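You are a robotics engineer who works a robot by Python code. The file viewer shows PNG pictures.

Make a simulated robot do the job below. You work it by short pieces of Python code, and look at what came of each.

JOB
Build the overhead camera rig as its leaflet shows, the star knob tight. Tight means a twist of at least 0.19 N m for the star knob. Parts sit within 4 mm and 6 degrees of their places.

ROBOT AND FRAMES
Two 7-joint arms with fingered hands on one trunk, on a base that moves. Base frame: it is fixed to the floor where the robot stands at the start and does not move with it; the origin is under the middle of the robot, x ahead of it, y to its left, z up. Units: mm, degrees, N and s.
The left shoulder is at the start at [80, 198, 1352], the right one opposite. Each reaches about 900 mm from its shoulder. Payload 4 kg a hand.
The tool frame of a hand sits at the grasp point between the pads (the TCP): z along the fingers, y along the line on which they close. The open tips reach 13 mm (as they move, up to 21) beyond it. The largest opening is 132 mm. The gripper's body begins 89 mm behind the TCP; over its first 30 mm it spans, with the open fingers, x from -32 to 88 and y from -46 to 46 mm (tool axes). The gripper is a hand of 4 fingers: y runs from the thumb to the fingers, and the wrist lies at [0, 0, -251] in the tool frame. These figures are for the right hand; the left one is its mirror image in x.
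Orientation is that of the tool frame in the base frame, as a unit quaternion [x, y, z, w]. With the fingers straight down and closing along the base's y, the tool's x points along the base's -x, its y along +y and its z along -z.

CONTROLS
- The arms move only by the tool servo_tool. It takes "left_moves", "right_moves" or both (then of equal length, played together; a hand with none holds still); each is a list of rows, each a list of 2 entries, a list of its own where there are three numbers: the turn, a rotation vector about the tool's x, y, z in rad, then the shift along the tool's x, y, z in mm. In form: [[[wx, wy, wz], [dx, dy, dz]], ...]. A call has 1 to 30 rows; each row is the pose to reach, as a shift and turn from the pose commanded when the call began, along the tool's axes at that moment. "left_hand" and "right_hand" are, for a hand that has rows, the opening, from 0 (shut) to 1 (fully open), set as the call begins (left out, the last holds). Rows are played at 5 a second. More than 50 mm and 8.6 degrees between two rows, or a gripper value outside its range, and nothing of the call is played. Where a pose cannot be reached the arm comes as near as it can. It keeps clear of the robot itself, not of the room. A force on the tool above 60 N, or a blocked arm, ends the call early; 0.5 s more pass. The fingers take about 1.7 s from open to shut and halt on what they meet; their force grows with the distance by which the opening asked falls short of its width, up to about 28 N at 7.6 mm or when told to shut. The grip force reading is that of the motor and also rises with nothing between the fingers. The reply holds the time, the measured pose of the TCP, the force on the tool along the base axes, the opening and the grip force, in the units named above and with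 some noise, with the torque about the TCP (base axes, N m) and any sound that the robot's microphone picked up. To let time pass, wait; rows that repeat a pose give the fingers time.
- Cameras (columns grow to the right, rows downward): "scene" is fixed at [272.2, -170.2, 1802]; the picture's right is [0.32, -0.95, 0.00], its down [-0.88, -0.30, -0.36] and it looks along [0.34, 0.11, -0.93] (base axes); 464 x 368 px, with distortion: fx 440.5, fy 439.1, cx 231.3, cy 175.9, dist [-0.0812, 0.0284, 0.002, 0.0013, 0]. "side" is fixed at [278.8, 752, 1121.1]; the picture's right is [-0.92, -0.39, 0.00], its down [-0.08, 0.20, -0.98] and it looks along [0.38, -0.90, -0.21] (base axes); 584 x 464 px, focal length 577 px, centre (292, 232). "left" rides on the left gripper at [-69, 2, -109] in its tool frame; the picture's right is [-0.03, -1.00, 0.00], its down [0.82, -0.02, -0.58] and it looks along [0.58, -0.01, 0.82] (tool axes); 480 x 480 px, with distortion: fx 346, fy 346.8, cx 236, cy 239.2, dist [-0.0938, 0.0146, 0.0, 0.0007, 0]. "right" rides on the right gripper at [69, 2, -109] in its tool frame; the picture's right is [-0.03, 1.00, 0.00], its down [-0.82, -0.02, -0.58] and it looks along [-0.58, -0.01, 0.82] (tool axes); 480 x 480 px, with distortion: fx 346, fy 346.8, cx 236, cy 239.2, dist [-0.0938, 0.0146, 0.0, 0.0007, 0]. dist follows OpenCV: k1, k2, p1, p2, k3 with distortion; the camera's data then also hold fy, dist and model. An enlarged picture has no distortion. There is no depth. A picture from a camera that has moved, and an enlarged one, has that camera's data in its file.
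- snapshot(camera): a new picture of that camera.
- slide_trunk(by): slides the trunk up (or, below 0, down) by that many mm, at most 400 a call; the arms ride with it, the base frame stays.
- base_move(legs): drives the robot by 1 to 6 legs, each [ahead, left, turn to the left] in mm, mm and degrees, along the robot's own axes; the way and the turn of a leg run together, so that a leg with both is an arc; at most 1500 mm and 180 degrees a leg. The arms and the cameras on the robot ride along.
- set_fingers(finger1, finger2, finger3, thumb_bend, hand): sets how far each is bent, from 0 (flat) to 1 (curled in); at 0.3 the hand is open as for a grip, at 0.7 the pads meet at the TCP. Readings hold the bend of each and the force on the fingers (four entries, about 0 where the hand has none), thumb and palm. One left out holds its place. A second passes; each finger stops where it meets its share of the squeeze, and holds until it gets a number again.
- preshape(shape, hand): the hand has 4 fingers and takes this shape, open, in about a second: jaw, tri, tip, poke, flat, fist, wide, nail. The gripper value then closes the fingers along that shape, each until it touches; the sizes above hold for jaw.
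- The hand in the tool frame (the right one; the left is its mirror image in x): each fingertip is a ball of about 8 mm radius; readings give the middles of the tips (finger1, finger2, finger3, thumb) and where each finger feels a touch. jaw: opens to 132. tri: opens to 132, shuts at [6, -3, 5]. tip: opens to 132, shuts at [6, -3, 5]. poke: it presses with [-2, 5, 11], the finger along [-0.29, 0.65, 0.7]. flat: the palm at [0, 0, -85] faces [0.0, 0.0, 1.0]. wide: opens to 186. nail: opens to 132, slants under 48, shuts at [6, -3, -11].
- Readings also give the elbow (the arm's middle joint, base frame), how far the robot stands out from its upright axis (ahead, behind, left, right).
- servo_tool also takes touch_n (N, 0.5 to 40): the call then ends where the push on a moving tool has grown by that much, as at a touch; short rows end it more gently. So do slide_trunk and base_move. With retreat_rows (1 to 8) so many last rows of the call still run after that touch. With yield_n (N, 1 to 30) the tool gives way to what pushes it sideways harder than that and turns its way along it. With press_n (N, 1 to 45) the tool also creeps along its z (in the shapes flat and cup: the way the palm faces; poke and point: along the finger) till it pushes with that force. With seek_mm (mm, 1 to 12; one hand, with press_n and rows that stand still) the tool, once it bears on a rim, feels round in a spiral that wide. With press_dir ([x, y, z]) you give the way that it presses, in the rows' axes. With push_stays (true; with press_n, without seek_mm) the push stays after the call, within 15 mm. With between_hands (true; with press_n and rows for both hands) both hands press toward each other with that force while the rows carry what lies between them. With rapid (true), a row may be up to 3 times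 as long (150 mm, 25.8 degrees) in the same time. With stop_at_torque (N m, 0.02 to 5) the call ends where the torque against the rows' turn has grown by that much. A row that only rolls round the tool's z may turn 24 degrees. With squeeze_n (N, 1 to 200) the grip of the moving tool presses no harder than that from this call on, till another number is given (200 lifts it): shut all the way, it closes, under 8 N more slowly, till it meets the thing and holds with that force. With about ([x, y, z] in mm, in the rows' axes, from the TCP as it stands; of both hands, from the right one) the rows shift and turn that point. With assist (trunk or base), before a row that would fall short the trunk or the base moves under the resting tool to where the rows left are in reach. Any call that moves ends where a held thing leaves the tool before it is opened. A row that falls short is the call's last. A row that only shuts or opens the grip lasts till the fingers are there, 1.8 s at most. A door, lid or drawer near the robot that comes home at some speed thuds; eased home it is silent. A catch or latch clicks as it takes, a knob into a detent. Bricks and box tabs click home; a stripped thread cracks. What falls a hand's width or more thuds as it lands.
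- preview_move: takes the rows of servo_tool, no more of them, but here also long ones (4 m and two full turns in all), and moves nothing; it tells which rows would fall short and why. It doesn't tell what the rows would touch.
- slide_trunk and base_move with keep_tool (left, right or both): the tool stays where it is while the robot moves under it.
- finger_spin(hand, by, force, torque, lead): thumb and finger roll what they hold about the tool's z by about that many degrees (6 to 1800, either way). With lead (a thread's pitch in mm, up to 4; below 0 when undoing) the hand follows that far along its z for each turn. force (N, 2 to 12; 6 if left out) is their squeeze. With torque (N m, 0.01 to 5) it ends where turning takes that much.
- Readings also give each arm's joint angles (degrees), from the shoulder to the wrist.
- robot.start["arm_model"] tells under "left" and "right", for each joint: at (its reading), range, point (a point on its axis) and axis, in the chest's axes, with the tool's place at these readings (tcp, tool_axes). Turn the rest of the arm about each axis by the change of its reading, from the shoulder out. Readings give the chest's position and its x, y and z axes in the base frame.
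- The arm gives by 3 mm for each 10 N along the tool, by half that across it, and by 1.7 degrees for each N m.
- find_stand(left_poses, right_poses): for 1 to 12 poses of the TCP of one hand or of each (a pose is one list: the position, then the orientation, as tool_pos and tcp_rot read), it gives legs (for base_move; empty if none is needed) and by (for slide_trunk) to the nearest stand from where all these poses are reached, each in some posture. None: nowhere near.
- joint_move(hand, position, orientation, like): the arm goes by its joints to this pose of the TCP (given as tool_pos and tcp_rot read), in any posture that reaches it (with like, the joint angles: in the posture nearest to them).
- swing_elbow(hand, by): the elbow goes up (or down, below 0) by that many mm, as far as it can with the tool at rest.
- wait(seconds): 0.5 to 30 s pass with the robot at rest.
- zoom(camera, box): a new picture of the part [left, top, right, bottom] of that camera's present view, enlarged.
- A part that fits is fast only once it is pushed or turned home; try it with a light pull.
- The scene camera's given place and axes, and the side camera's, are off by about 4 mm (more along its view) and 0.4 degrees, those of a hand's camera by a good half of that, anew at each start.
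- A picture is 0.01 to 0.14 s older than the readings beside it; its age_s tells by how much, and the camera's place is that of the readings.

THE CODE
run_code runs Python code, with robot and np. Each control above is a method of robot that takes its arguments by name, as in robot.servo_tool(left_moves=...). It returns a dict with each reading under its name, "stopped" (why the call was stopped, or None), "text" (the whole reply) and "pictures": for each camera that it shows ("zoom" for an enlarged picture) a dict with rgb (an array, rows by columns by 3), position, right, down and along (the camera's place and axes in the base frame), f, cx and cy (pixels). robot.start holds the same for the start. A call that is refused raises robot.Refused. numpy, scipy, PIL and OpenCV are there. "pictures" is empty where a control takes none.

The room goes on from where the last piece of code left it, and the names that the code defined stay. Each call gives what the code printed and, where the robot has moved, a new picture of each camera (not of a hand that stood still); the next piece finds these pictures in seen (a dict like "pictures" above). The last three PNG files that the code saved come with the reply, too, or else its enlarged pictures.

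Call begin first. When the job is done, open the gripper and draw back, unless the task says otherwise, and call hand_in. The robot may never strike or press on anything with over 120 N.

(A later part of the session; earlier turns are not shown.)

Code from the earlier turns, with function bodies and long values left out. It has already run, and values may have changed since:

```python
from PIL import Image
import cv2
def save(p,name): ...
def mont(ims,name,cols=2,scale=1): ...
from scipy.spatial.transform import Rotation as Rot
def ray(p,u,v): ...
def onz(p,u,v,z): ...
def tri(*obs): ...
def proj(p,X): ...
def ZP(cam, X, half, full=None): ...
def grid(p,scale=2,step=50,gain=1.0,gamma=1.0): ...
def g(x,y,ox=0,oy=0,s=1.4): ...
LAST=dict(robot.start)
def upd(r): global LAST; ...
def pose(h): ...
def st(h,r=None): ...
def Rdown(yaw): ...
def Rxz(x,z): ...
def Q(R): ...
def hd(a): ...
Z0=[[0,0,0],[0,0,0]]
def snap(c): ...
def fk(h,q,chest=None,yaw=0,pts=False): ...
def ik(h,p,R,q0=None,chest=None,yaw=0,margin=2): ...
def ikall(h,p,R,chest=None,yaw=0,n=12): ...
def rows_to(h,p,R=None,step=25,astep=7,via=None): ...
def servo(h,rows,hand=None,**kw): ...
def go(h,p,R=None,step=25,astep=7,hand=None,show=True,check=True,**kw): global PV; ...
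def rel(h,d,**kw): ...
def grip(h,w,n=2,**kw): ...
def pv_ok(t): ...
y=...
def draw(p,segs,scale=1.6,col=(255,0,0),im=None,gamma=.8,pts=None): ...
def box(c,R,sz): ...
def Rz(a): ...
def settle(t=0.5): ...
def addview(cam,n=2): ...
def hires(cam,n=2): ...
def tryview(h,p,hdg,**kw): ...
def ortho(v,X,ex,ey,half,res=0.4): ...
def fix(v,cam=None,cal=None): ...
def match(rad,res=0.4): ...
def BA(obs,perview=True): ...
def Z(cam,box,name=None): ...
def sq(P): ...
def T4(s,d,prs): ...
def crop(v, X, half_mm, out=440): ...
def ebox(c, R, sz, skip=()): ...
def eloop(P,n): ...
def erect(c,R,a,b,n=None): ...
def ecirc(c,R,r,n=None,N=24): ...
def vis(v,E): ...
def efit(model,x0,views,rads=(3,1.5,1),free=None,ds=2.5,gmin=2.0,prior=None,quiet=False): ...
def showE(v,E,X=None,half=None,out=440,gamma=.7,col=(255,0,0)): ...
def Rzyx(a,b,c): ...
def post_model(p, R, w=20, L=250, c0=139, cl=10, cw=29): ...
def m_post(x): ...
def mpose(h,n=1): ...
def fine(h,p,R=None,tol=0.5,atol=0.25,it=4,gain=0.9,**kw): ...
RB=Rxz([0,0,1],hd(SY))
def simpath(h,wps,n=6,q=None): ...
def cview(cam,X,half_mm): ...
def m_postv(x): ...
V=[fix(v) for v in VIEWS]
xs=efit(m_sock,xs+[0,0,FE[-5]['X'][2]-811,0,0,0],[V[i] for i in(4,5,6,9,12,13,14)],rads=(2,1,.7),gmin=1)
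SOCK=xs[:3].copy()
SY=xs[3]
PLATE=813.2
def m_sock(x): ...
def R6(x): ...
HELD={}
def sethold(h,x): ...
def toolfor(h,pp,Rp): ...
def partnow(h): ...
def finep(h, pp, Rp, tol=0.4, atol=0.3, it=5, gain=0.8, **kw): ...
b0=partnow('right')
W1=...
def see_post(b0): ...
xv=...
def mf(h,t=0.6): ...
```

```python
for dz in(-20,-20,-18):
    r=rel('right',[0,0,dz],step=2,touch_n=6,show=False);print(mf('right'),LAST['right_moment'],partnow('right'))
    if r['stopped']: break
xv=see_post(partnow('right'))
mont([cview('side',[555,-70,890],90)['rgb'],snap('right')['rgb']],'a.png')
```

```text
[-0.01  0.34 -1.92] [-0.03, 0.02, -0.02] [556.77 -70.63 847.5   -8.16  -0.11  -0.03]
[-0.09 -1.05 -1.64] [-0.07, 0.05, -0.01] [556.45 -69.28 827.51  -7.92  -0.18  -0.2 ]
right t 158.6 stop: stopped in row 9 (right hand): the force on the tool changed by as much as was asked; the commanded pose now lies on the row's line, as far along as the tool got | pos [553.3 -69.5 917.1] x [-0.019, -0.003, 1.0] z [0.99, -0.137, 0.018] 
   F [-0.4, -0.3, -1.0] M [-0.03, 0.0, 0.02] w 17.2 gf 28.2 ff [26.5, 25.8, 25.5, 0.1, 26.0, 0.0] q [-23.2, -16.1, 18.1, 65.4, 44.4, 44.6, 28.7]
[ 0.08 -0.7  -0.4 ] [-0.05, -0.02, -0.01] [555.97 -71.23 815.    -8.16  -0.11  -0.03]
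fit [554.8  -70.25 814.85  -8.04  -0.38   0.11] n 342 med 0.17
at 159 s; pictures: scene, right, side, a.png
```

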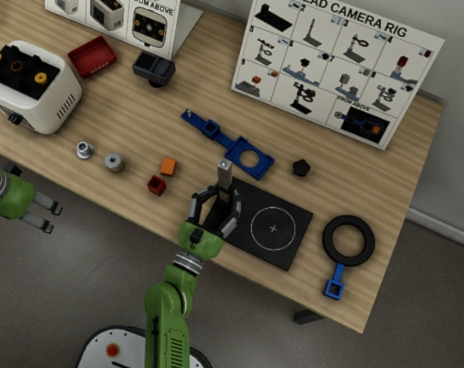

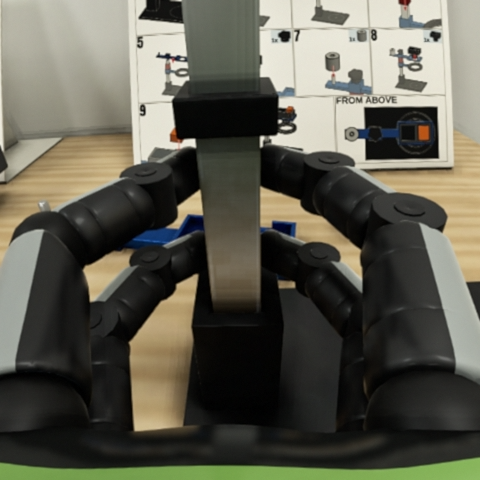

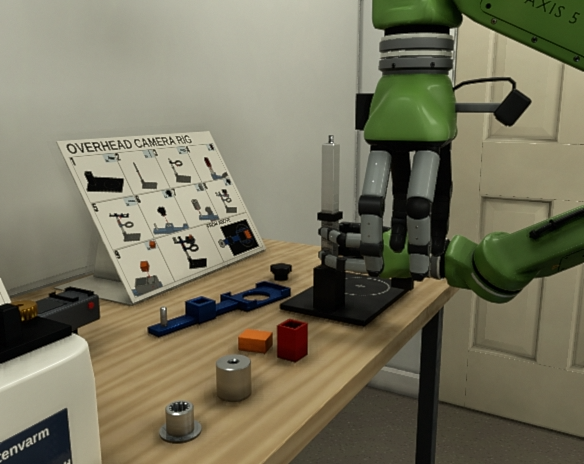

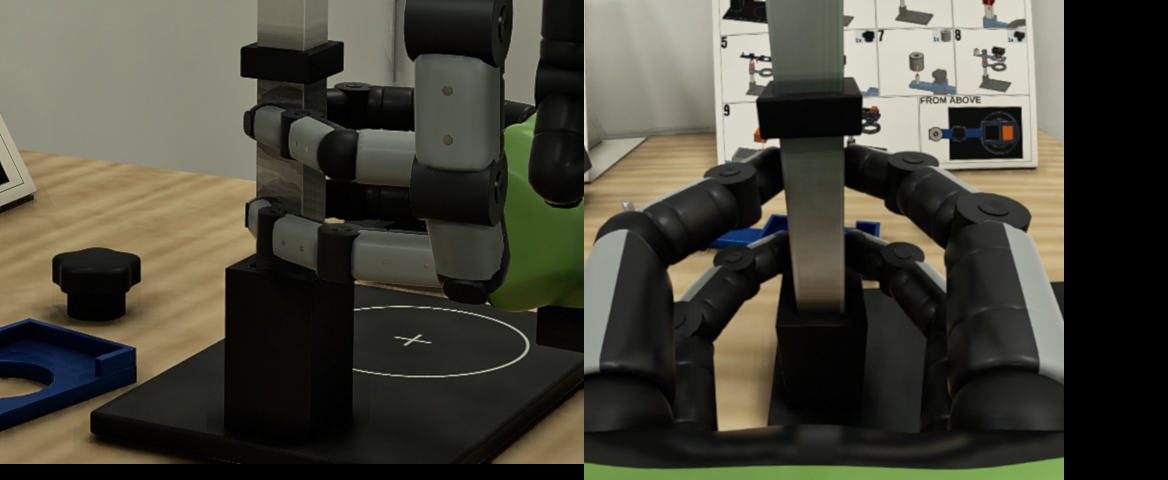

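```python
p,R=pose('right')
r=servo('right',[Z0]*8,press_n=12,press_dir=(R.T@[0,0,-1.]).tolist());st('right');print(r['text'][:400])
xv=see_post(partnow('right'))
print(mf('right'))
```

```text
right t 160.9 stop: None | pos [553.5 -69.4 916.7] x [-0.027, -0.002, 1.0] z [0.991, -0.134, 0.027] 
   F [-1.1, -2.3, 10.0] M [-0.04, 0.08, -0.02] w 17.2 gf 27.9 ff [26.6, 27.0, 25.4, 0.0, 25.6, 0.0] q [-23.2, -15.2, 17.5, 64.7, 43.3, 45.3, 29.6]
time: 160.9
left_tool_pos: [369.5, 261.1, 999.6]
left_tcp_rot: [1.0, -0.002, 0.001, 0.001]
left_force: [0.2, -0.3, 0.3]
left_mean force: [0.06, -0.15, 0.04]
left_moment: [-0.01, 0.03, -0.02]
left_width: 65.9
left_finger_force: 0.0
left_shape: jaw
left_bend: [0.5, 0.5, 0.5, 0.5]
left_finger forces: [0.0, 0.0, 0.1, 0.1, 0.1, 0.0]
left_fingertips: [[-17.8, 39.9, 5.5], [17.8, 41.4, 4.9], [18.4, -40.6,
fit [555.29 -70.31 814.49  -7.86  -0.35   0.11] n 366 med 0.16
[-1.65 -2.63  9.62]
at 162 s; pictures: scene, side, 395_zoom.png, 397_zoom.png, 399_zoom.png
```

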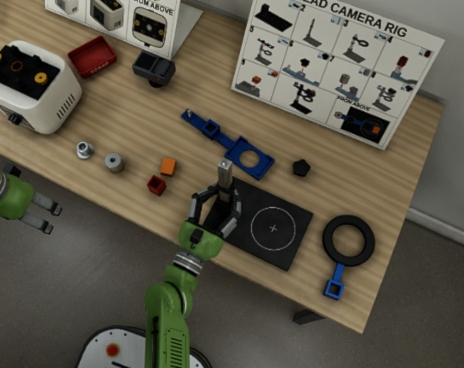

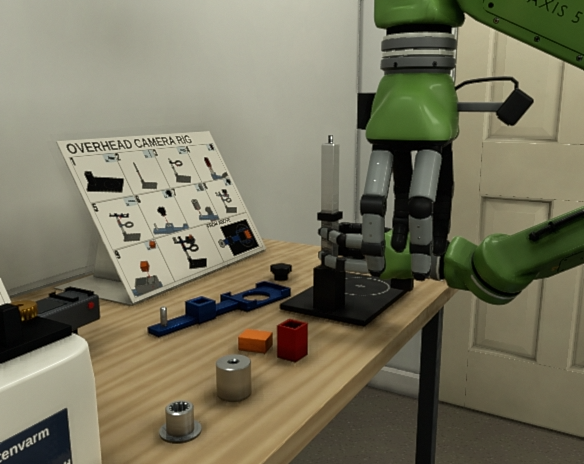

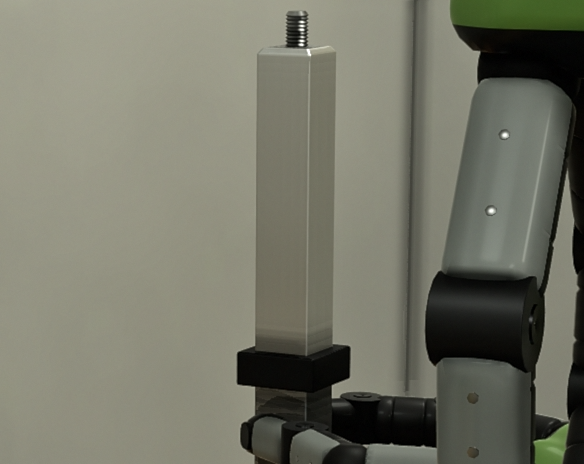

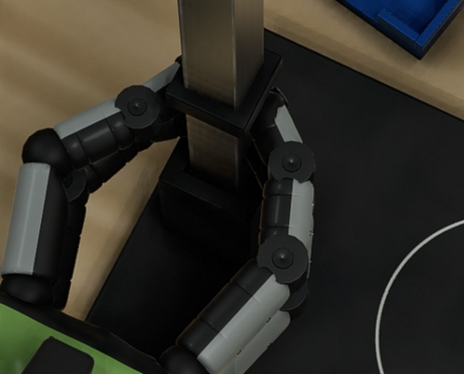

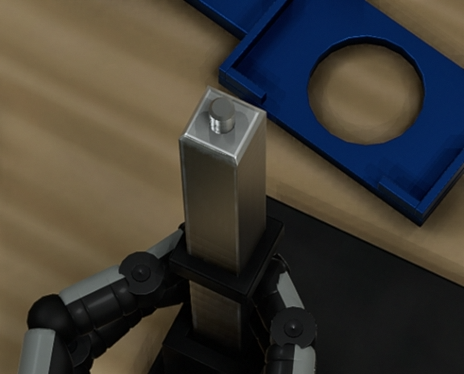

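```python
rel('right',[0,0.5,1.0],show=False);print(mf('right'))
grip('right',0.45,n=4)
rel('right',-70*hd(SY)+[0,0,5],step=10,touch_n=6)
go('right',[470,-160,1000],None,show=False)
xv=see_post(np.r_[555.2,-70,814.4,SY,0,0]);POST=xv.copy()
def m_ring(x,d=None):
    # origin: sleeve bottom centre; local x toward the ring
    so,sh,si,D,ro,ri,rt,bw,bt=RD if d is None else d
    R=R6(x);o=np.array(x[:3]);z=R[:,2]
    E=ebox(o+z*sh/2,R,[so,so,sh])+erect(o+z*sh,R,si,si)
    c=o+R[:,0]*D
    return E+ecirc(c+z*rt,R,ro,N=36)+ecirc(c+z*rt,R,ri,N=30)
RD=[33,30,24,119.6,57,41,20.5,16,14]
Wr=[cview('scene',[447,-353,815],40),cview('scene',[565,-357,815],80),cview('side',[447,-353,815],40),cview('side',[565,-357,815],70)]
xr=np.array([447.6,-352.8,801,-2.3,0,0])
mont([showE(w,m_ring(xr)) for w in Wr],'a.png')
```

```text
[-1.27 -3.36  9.97]
right t 169.7 stop: None | pos [483.8 -58.  917.2] x [-0.018, -0.0, 1.0] z [0.992, -0.128, 0.018] 
   F [0.8, -0.7, 0.1] M [0.02, -0.01, 0.04] w 58.8 gf 0.1 ff [0.0, 0.1, 0.0, 0.1, 0.0, 0.1] q [-33.2, -26.4, 20.0, 72.4, 49.1, 54.5, 20.8]
  !! off by 4.342002002249748
fit [555.28 -70.16 814.47  -7.71  -0.01   0.09] n 380 med 0.15
at 171 s; pictures: scene, right, side, a.png
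```

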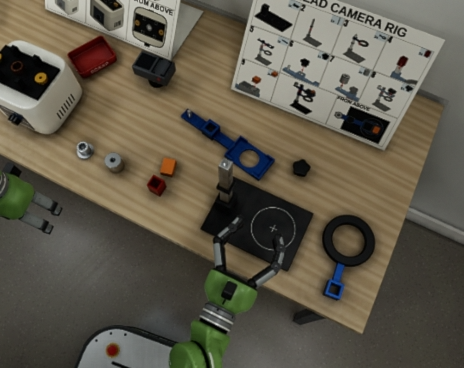

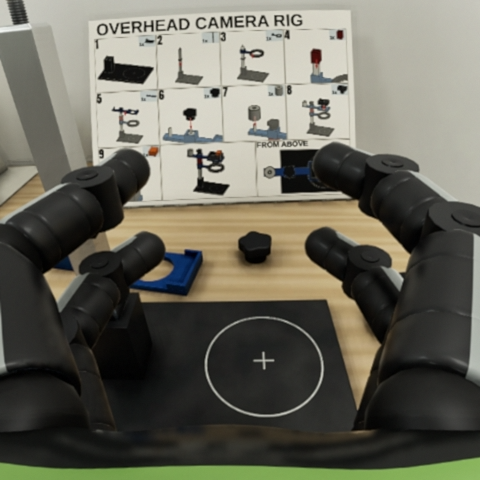

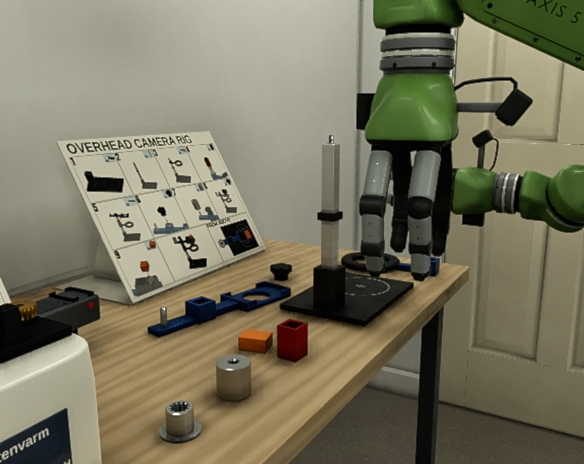

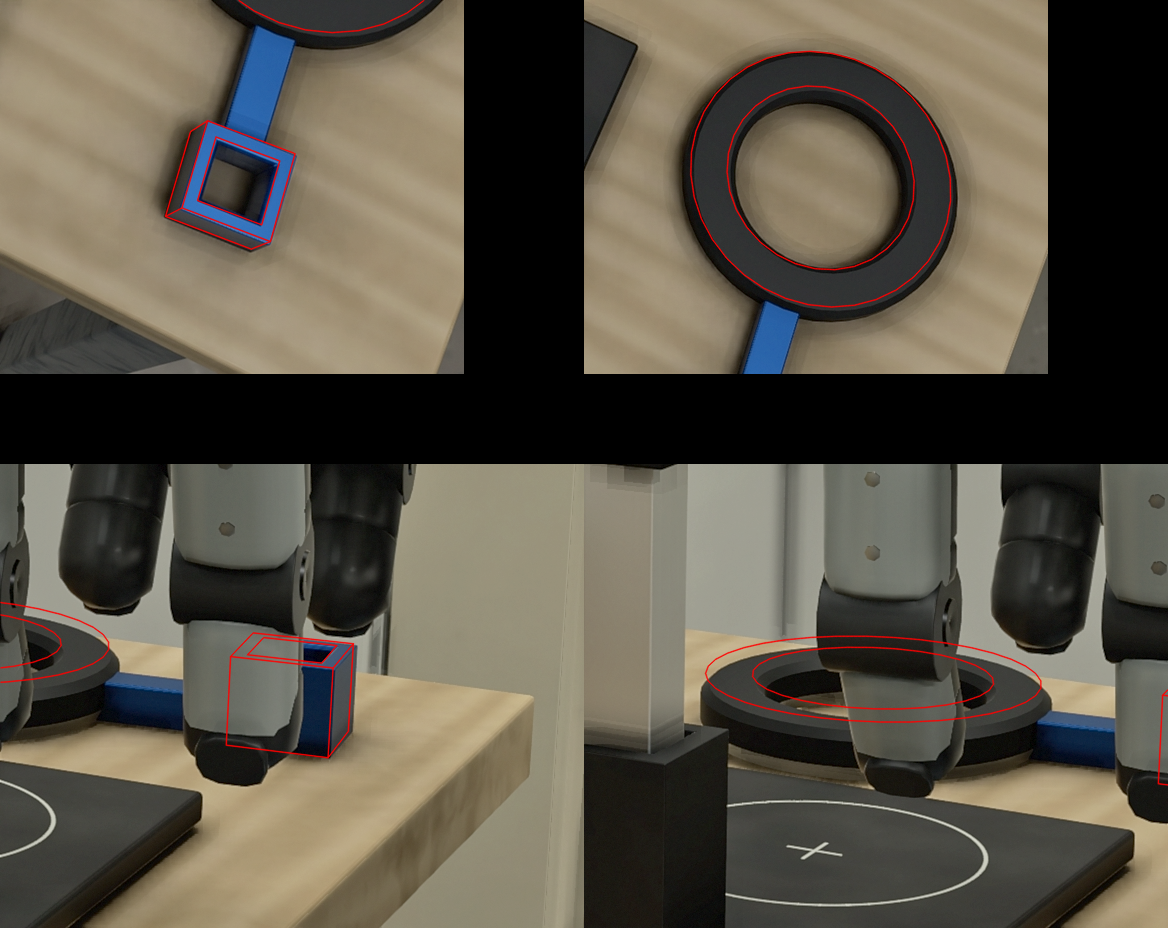

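```python
go('left',[300,450,1000],Rdown(40),show=False);go('left',[110,570,1000],Rdown(80))
Wr=[cview('scene',[447,-353,815],40),cview('scene',[565,-357,815],80),cview('side',[447,-353,815],40),cview('side',[565,-357,815],70),V[3],V[7]]
y=efit(lambda x:m_ring(x[:6],list(x[6:13])+[16,14]),np.r_[xr,33,30,24,119.6,56,41,16.5],Wr,rads=(2,1,.7),free=[0,1,3,6,7,8,9,10,11,12])
xr=y[:6];RD=list(y[6:])+[16,14]
mont([showE(w,m_ring(xr)) for w in Wr[:4]],'a.png')
rc=xr[:3]+R6(xr)[:,0]*RD[3];print(rc)
for ch in[(-20,-100,1390),(-20,-160,1390),(-20,-100,1430),(30,-160,1420)]:
    q,e=ik('right',rc+[0,0,15],Rdown(xr[3]),[0,0,50,50,130,130,-140],chest=ch)
    q2,e2=ik('right',[539,-188,1110],Rdown(SY-90),[0,0,50,50,130,130,-50],chest=ch)
    print(ch,q.round(),round(e,1),q2.round(),round(e2,1))
```

```text
PREVIEW: left hand would fall short: row 2, 3, 4, 5, 6, 7, 8, 9 (row 2: the arm would meet the robot's body; short by 11.0 mm and 2.0 degrees; another posture of the arm reaches the last pose; with assist the robot looks for a place from which the rows are in reach)
left fingertips at the last pose, as now bent (base frame): [[311.0, 407.0, 995.0], [340.0, 429.0, 995.0], [287.0, 492.0, 995.0], [259.0, 469.0, 995.0]]
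Traceback (most recent call last):
  File "code37", line 1, in <module>
    go('left',[300,450,1000],Rdown(40),show=False);go('left',[110,570,1000],Rdown(80))
    ~~^^^^^^^^^^^^^^^^^^^^^^^^^^^^^^^^^^^^^^^^^^^^
  File "code11", line 17, in go
    if not pv_ok(t): print('PREVIEW:',t['text']); raise RuntimeError('would fall short')
                                                  ^^^^^^^^^^^^^^^^^^^^^^^^^^^^^^^^^^^^^^
RuntimeError: would fall short
at 171 s; pictures: scene, side
```

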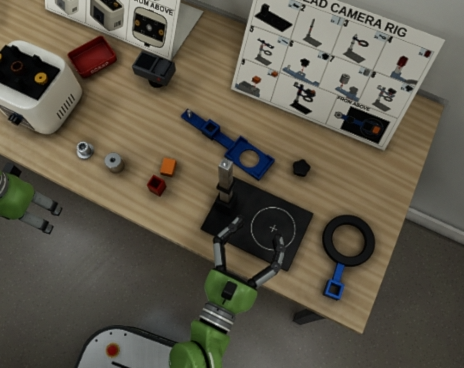

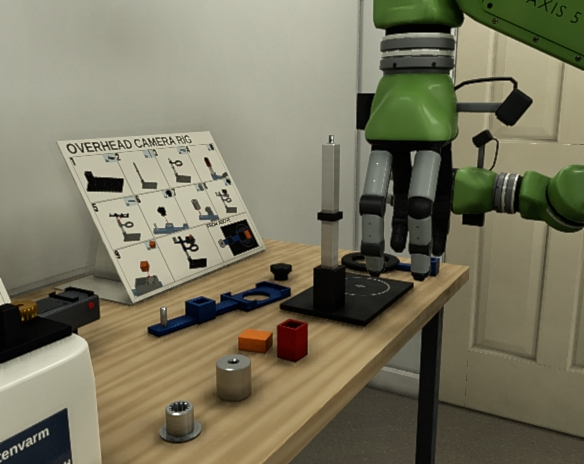

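```python
r=upd(robot.base_move(legs=[[0,-190,0]]));print(r['stopped'],r['robot x, y, heading'],r['chest position'])
Wr=[cview('scene',[447,-353,815],40),cview('scene',[565,-357,815],80),cview('side',[447,-353,815],40),cview('side',[565,-357,815],70),V[3],V[7],V[13],V[14]]
y=efit(lambda x:m_ring(x[:6],list(x[6:13])+[16,14]),np.r_[xr,33,30,24,119.6,56,41,16.5],Wr[1:2]+Wr[3:],rads=(2,1,.7),free=[0,1,3,6,7,8,9,10,11,12])
xr=y[:6];RD=list(y[6:])+[16,14]
rc=xr[:3]+R6(xr)[:,0]*RD[3];print(rc)
mont([showE(V[13],m_ring(xr),rc+[-40,0,10],110),showE(Wr[3],m_ring(xr))],'a.png')
ch=r['chest position']
q,e=ik('right',rc+[0,0,15],Rdown(xr[3]),[0,0,50,50,130,130,-140],chest=ch)
q2,e2=ik('right',[539,-188,1110],Rdown(SY-90),[0,0,50,50,130,130,-50],chest=ch)
print(ch,q.round(),round(e,1),q2.round(),round(e2,1));st('right')
simpath('right',[(rc+[-20,0,170],Rdown(xr[3]))])
```

```text
None [-21.8, -130.3, 0.1] [-17.2, -126.2, 1390.2]
fit [ 447.33 -353.2   801.     -3.23    0.      0.     33.86   29.36   21.97  119.74   57.12   41.05   16.45] n 1088 med 0.1
[ 566.88 -359.94  801.  ]
[-17.2, -126.2, 1390.2] [   4.   22.   24.   37.  150.   99. -121.] 0.0 [-16.  13.  76.  27. 112. 157. -44.] 0.0
right t 173.2 stop: None | pos [ 469.7 -343.8  999.6] x [-0.016, -0.0, 1.0] z [0.992, -0.128, 0.015] 
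   F [0.0, 0.2, -0.1] M [-0.02, -0.01, -0.03] w 58.8 gf 0.1 ff [0.0, 0.0, 0.0, 0.0, 0.0, 0.1] q [-4.1, -41.7, 22.9, 96.6, 36.6, 20.2, 44.6]
[ -2 -64  64  79 109  11 -23] 0.0
[  0 -64  73  79 160  33 -86] 0.0
[   2  -59   84   70  160   59 -101] 0.0
[   3  -45   91   54  155   82 -112] 0.0
[   4  -24   90   34  148  102 -122] 0.0
[   4    3   78   15  141  117 -130] 0.0
at 173 s; pictures: scene, right, left, side, a.png
```

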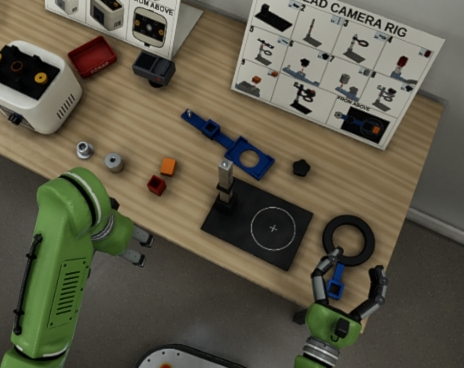

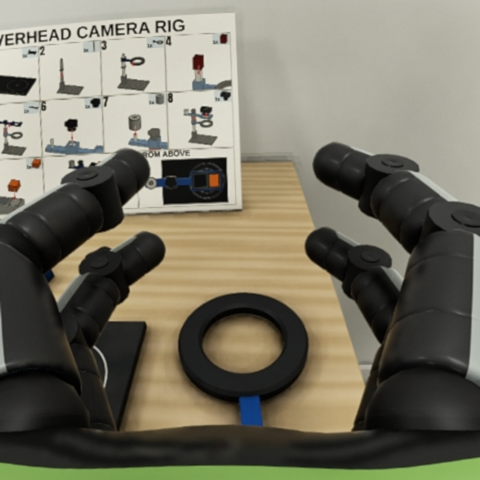

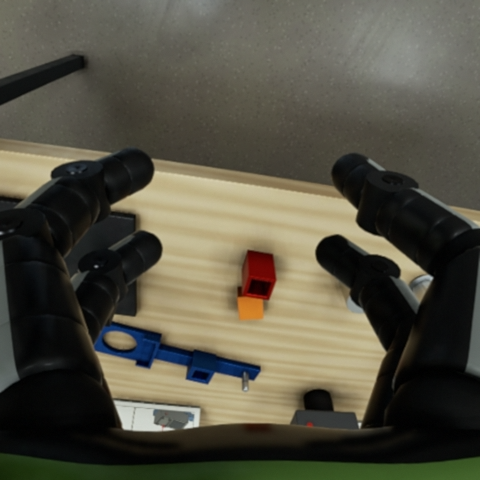

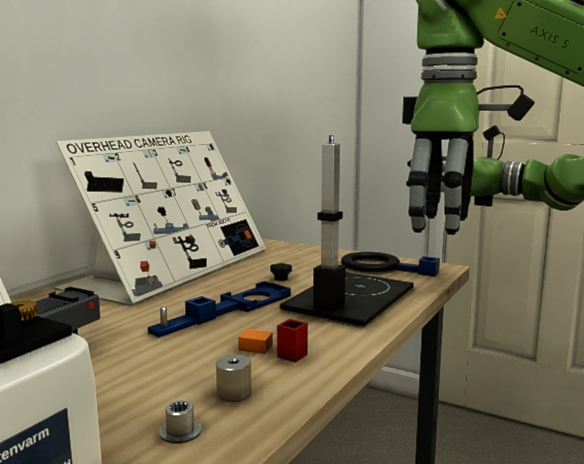

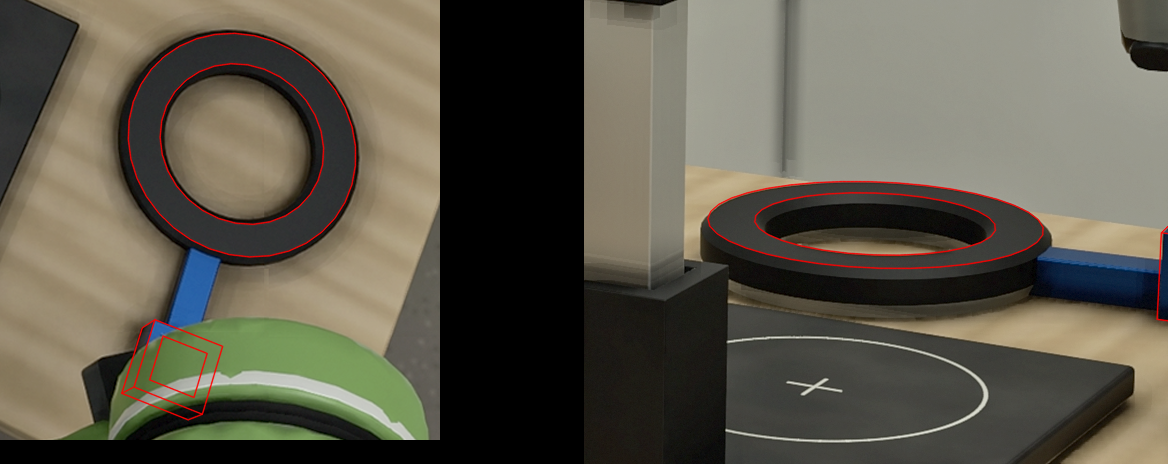

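```python
Rr=Rdown(xr[3])
t=robot.preview_move(right_moves=rows_to('right',rc+[-20,0,170],Rr,astep=4));print(t['text'])
if pv_ok(t):
    go('right',rc+[-20,0,170],Rr,astep=4,hand=1.0)
    go('right',rc+[0,0,55],Rr,step=15);fine('right',rc+[0,0,45],Rr,it=2)
    w=fix(hires('right',2));Image.fromarray(showE(w,m_ring(xr))).save('a.png')
```

```text
every row is in reach
right fingertips at the last pose, as now bent (base frame): [[563.0, -402.0, 966.0], [527.0, -400.0, 966.0], [531.0, -326.0, 966.0], [567.0, -327.0, 966.0]]
right t 179.2 stop: None | pos [ 547.7 -364.7  969.3] x [0.998, -0.058, 0.002] z [0.002, -0.0, -1.0] 
   F [0.0, -0.7, -0.9] M [0.02, -0.02, -0.01] w 131.2 gf 0.2 ff [0.1, 0.0, 0.0, 0.0, 0.0, 0.0] q [4.4, 2.2, 72.9, 24.6, 137.0, 123.7, -134.2]
  !! off by 5.116892293293216
right t 181.4 stop: None | pos [ 567.3 -358.8  855.4] x [0.998, -0.058, 0.002] z [0.002, -0.0, -1.0] 
   F [0.4, -0.1, 0.1] M [0.02, -0.04, 0.01] w 131.2 gf 0.1 ff [0.0, 0.0, 0.0, 0.0, 0.1, 0.0] q [3.7, 13.2, 48.0, 24.1, 148.0, 102.8, -122.4]
fine 1 err [-2.28 -1.46  0.5 ] [ 0.11 -0.   -0.1 ]
at 183 s; pictures: scene, right, left, side, a.png
```

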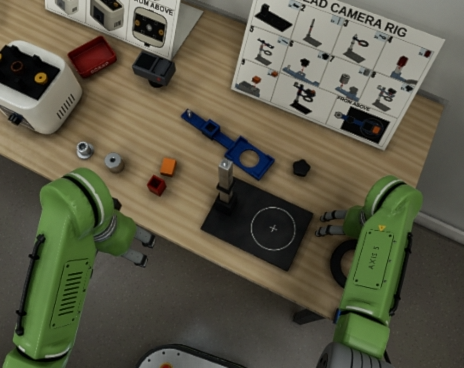

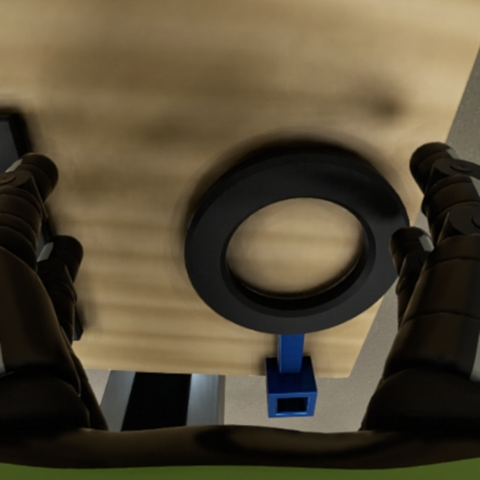

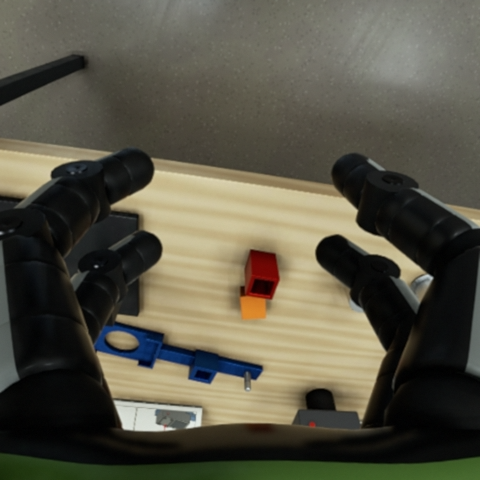

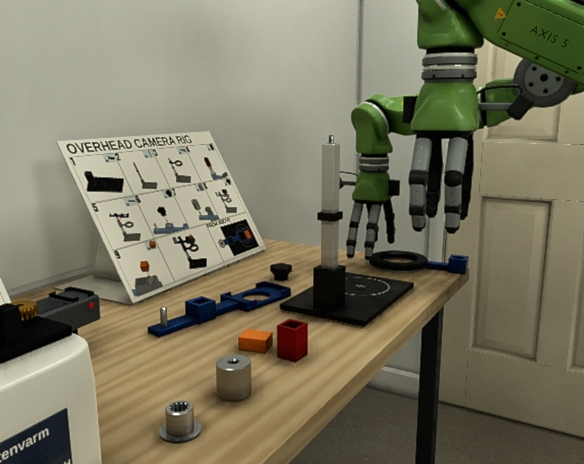

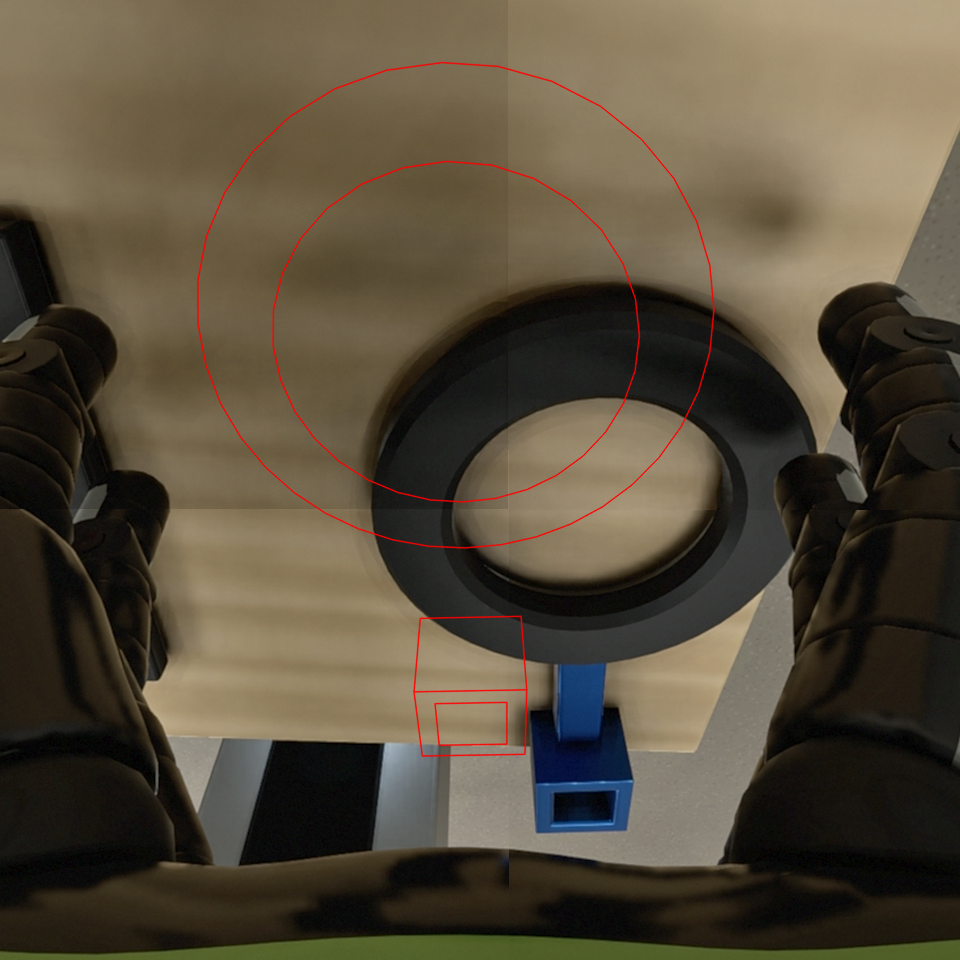

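```python
print(LAST['text'][-420:])
c=onz(w,585,805,830.4);print(c)
Wr=[w,cview('side',c,40),cview('side',c+[119,-7,-15],70)]
xr=efit(m_ring,np.r_[c[:2],801,-3.2,0,0],Wr,rads=(5,3,1.5,.7),free=[0,1,3])
xr2=efit(m_ring,xr,Wr,rads=(1.5,.7))
rc=xr[:3]+R6(xr)[:,0]*RD[3];print(rc)
a=snap('scene')['rgb'].astype(int);b=robot.start['pictures']['scene']['rgb'].astype(int)
mont([cv2.resize(showE(w,m_ring(xr)),(464,464)),showE(Wr[1],m_ring(xr)),np.clip(np.abs(a-b)*2,0,255).astype(np.uint8),showE(Wr[2],m_ring(xr))],'a.png')
```

```text
.3]]
right_joint angles: [3.9, 13.9, 46.0, 24.0, 148.8, 101.0, -121.8]
right_elbow: [262.7, -340.8, 1168.2]
right joints allow a turn about the tool's z of: [300.0, -50.0]
trunk travel left (down, up): [-792.0, 48.0]
robot x, y, heading: [-21.8, -130.6, 0.1]
stands out: [679.0, 275.0, 275.0, 316.0]
chest position: [-15.3, -128.6, 1383.1]
chest axes: [[1.0, 0.001, -0.002], [-0.001, 1.0, 0.0001], [0.002, -0.0001, 1.0]]
[ 395.72 -389.41  830.4 ]
fit [ 395.92 -388.57  801.     -1.58    0.      0.  ] n 400 med 0.1
fit [ 395.75 -388.13  801.49   -1.38    0.07    0.11] n 459 med 0.11
[ 515.61 -391.88  801.  ]
at 183 s; pictures: a.png
```

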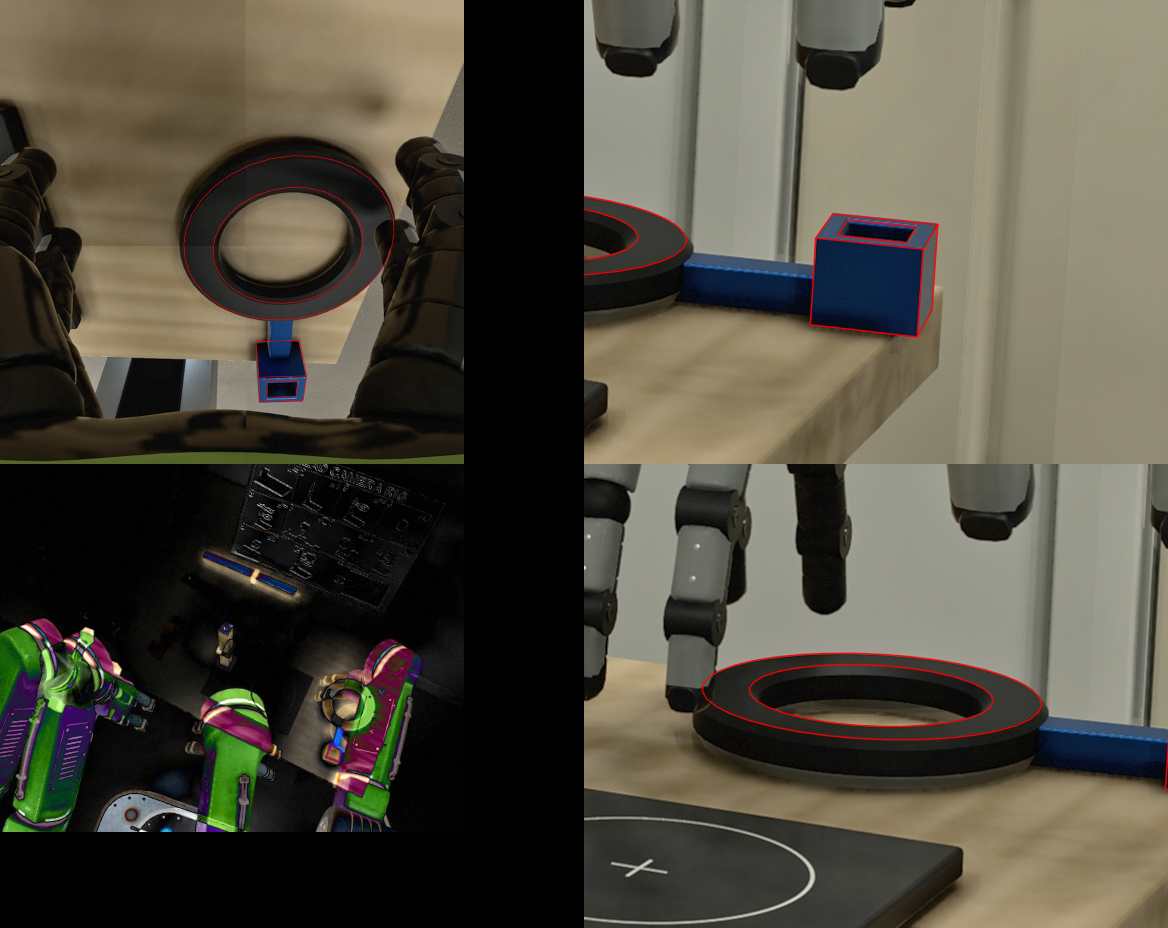

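```python
Rr=Rdown(xr[3])
go('right',rc+[0,0,45],Rr,step=10,touch_n=4,show=False);fine('right',rc+[0,0,40],Rr,it=2,tol=1,gain=.6)
w=fix(hires('right',2))
x2=efit(m_ring,xr,[w],rads=(3,1.5,.7),free=[0,1,3]);rc2=x2[:3]+R6(x2)[:,0]*RD[3];print(rc2-rc,pose('right')[0]-rc2)
Image.fromarray(cv2.resize(showE(w,m_ring(xr)),(600,600))).save('a.png')
```

```text
fine 1 err [0.89 0.98 1.  ] [-0.34  0.12  0.32]
fit [ 397.69 -387.3   801.     -1.71    0.      0.  ] n 145 med 0.13
[1.76 1.01 0.  ] [-0.88 -0.03 41.  ]
at 187 s; pictures: scene, right, side, a.png
```

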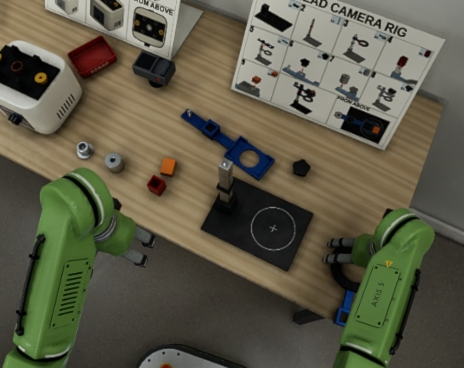

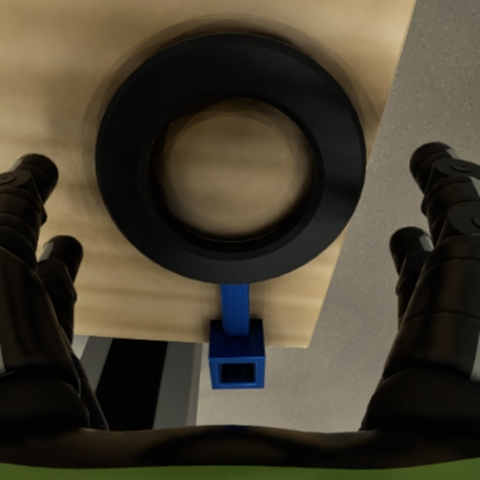

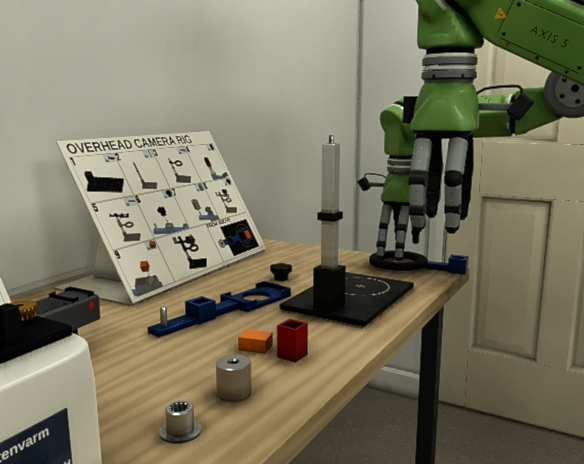

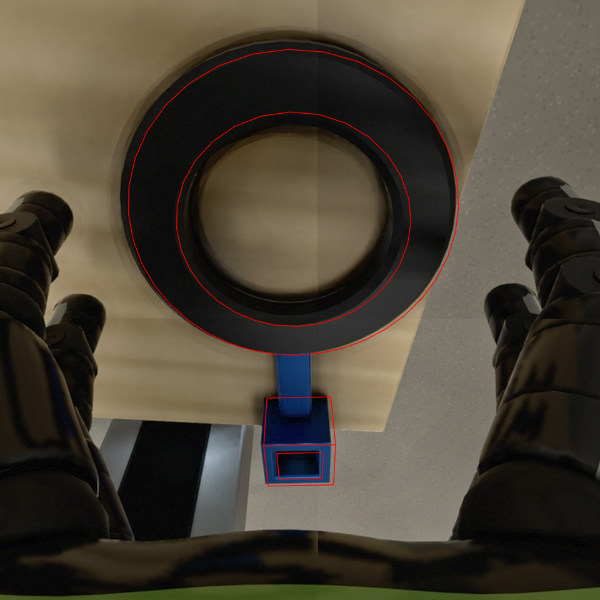

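```python
r=go('right',[rc2[0],rc2[1],815.3],Rr,step=2.5,touch_n=3);print(mf('right'),LAST['right_finger forces'])
p=pose('right')[0]
if p[2]<818:
    r=grip('right',0.7,n=5,squeeze_n=22);st('right');print(r['right_fingertips'],r.get('right_touch'))
    w=fix(hires('right',2));x2=efit(m_ring,x2,[w],rads=(3,1.5,.7),free=[0,1,3])
    mont([cv2.resize(showE(w,m_ring(x2)),(464,464)),cview('side',rc,70)['rgb']],'a.png')
```

```text
right t 189.9 stop: None | pos [ 517.2 -389.6  814. ] x [1.0, -0.03, 0.002] z [0.002, 0.008, -1.0] 
   F [-1.2, 0.2, -0.1] M [-0.03, -0.05, 0.0] w 131.2 gf 0.1 ff [0.1, 0.0, 0.0, 0.0, 0.0, 0.0] q [8.2, 1.3, 51.4, 29.9, 150.0, 99.1, -126.9]
[ 0.13  0.04 -0.04] [0.0, 0.0, 0.0, 0.0, 0.0, 0.1]
right t 192.3 stop: None | pos [ 516.4 -391.2  816.1] x [1.0, -0.028, 0.004] z [0.004, 0.006, -1.0] 
   F [-1.2, -1.2, -0.4] M [0.0, -0.07, -0.01] w 109.3 gf 21.8 ff [19.2, 20.0, 20.7, 0.1, 15.7, 0.0] q [8.3, 1.2, 51.5, 30.1, 150.0, 99.0, -126.9]
[[18.4, 59.7, 5.5], [-18.0, 61.4, 6.0], [-18.2, -63.1, 4.7], [20.0, -60.9, 7.0]] [[16.0, 55.9, 6.1], [-16.2, 56.7, 5.6], [-16.1, -59.2, 4.5], [16.9, -58.0, 4.5]]
fit [ 396.75 -387.62  801.     -1.72    0.      0.  ] n 176 med 0.11
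at 192 s; pictures: scene, right, side, a.png
```

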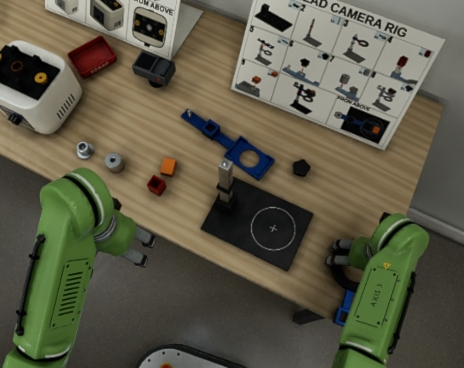

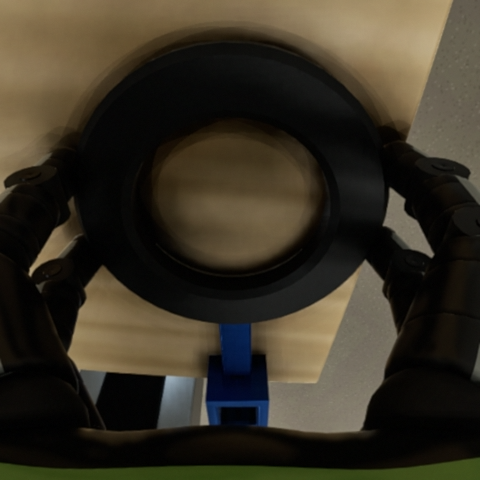

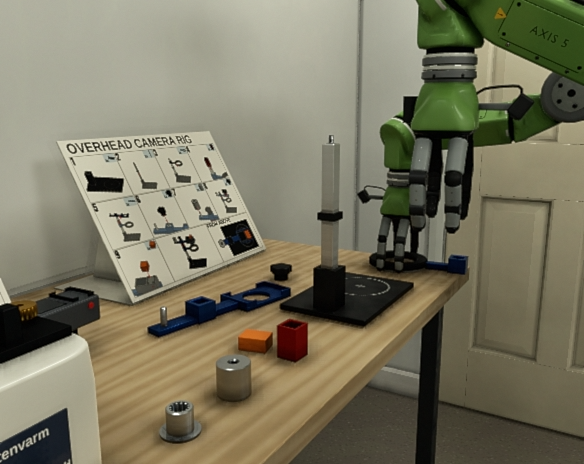

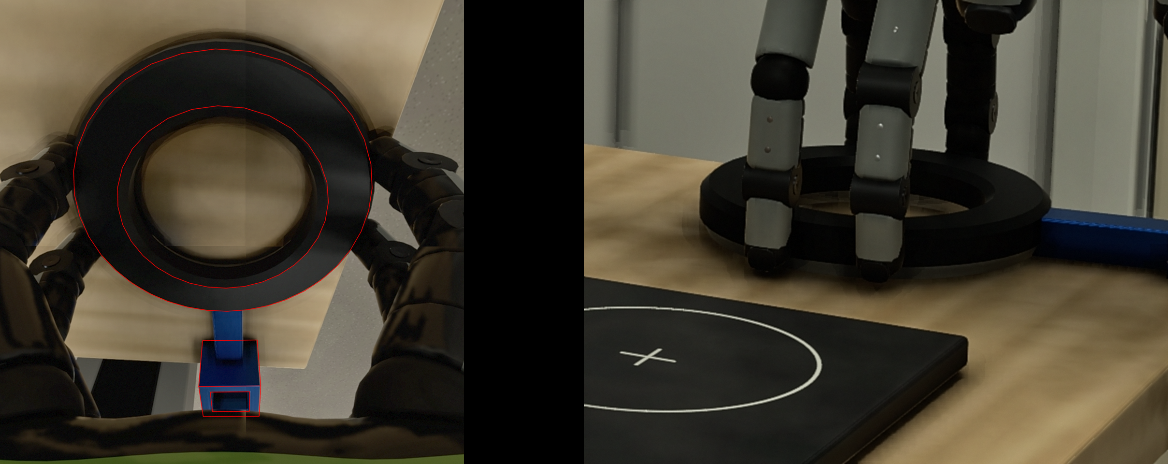

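```python
sethold('right',x2)
rel('right',[0,0,25],step=4,show=False);print(mf('right'),LAST['right_finger forces'],LAST['right_moment'])
rel('right',[25,20,110],step=15,show=False)
upd(robot.slide_trunk(by=40));print(LAST['chest position'])
tp,tR=toolfor('right',[POST[0],POST[1]-110,1094],Rz(POST[3]-90))
go('right',tp,tR,step=15,astep=5)
def see_ring(x0,rads=(4,2,1),hand=True):
    c=x0[:3]+R6(x0)[:,0]*RD[3]
    W=[cview('side',x0[:3]+[0,0,10],40),cview('side',c,70),cview('scene',x0[:3]+[0,0,15],40),cview('scene',c,80)]
    return efit(m_ring,x0,W,rads=rads),W
x,W=see_ring(partnow('right'));print(partnow('right'))
mont([showE(w,m_ring(x)) for w in W],'a.png')
```

```text
in hand [-119.76   -0.14   14.63]
[-0.09  0.01 -1.89] [19.8, 20.3, 22.2, 0.0, 16.7, 0.0] [0.02, -0.03, 0.0]
  !! off by 3.3911649915626842
[-15.4, -130.2, 1420.6]
right t 202.5 stop: None | pos [ 539.  -298.  1107.2] x [-0.131, -0.991, 0.008] z [-0.001, -0.008, -1.0] 
   F [0.6, 0.3, -0.5] M [-0.04, 0.01, 0.03] w 110.0 gf 21.4 ff [21.1, 21.5, 24.4, 0.0, 17.1, 0.1] q [-3.6, 3.9, 77.5, 32.4, 117.4, 150.5, -51.1]
fit [ 556.7  -180.19 1092.32  -97.     -0.67    0.63] n 354 med 0.18
[ 554.84 -179.42 1091.55  -97.66   -0.31   -0.26]
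at 202 s; pictures: scene, right, left, side, a.png
```

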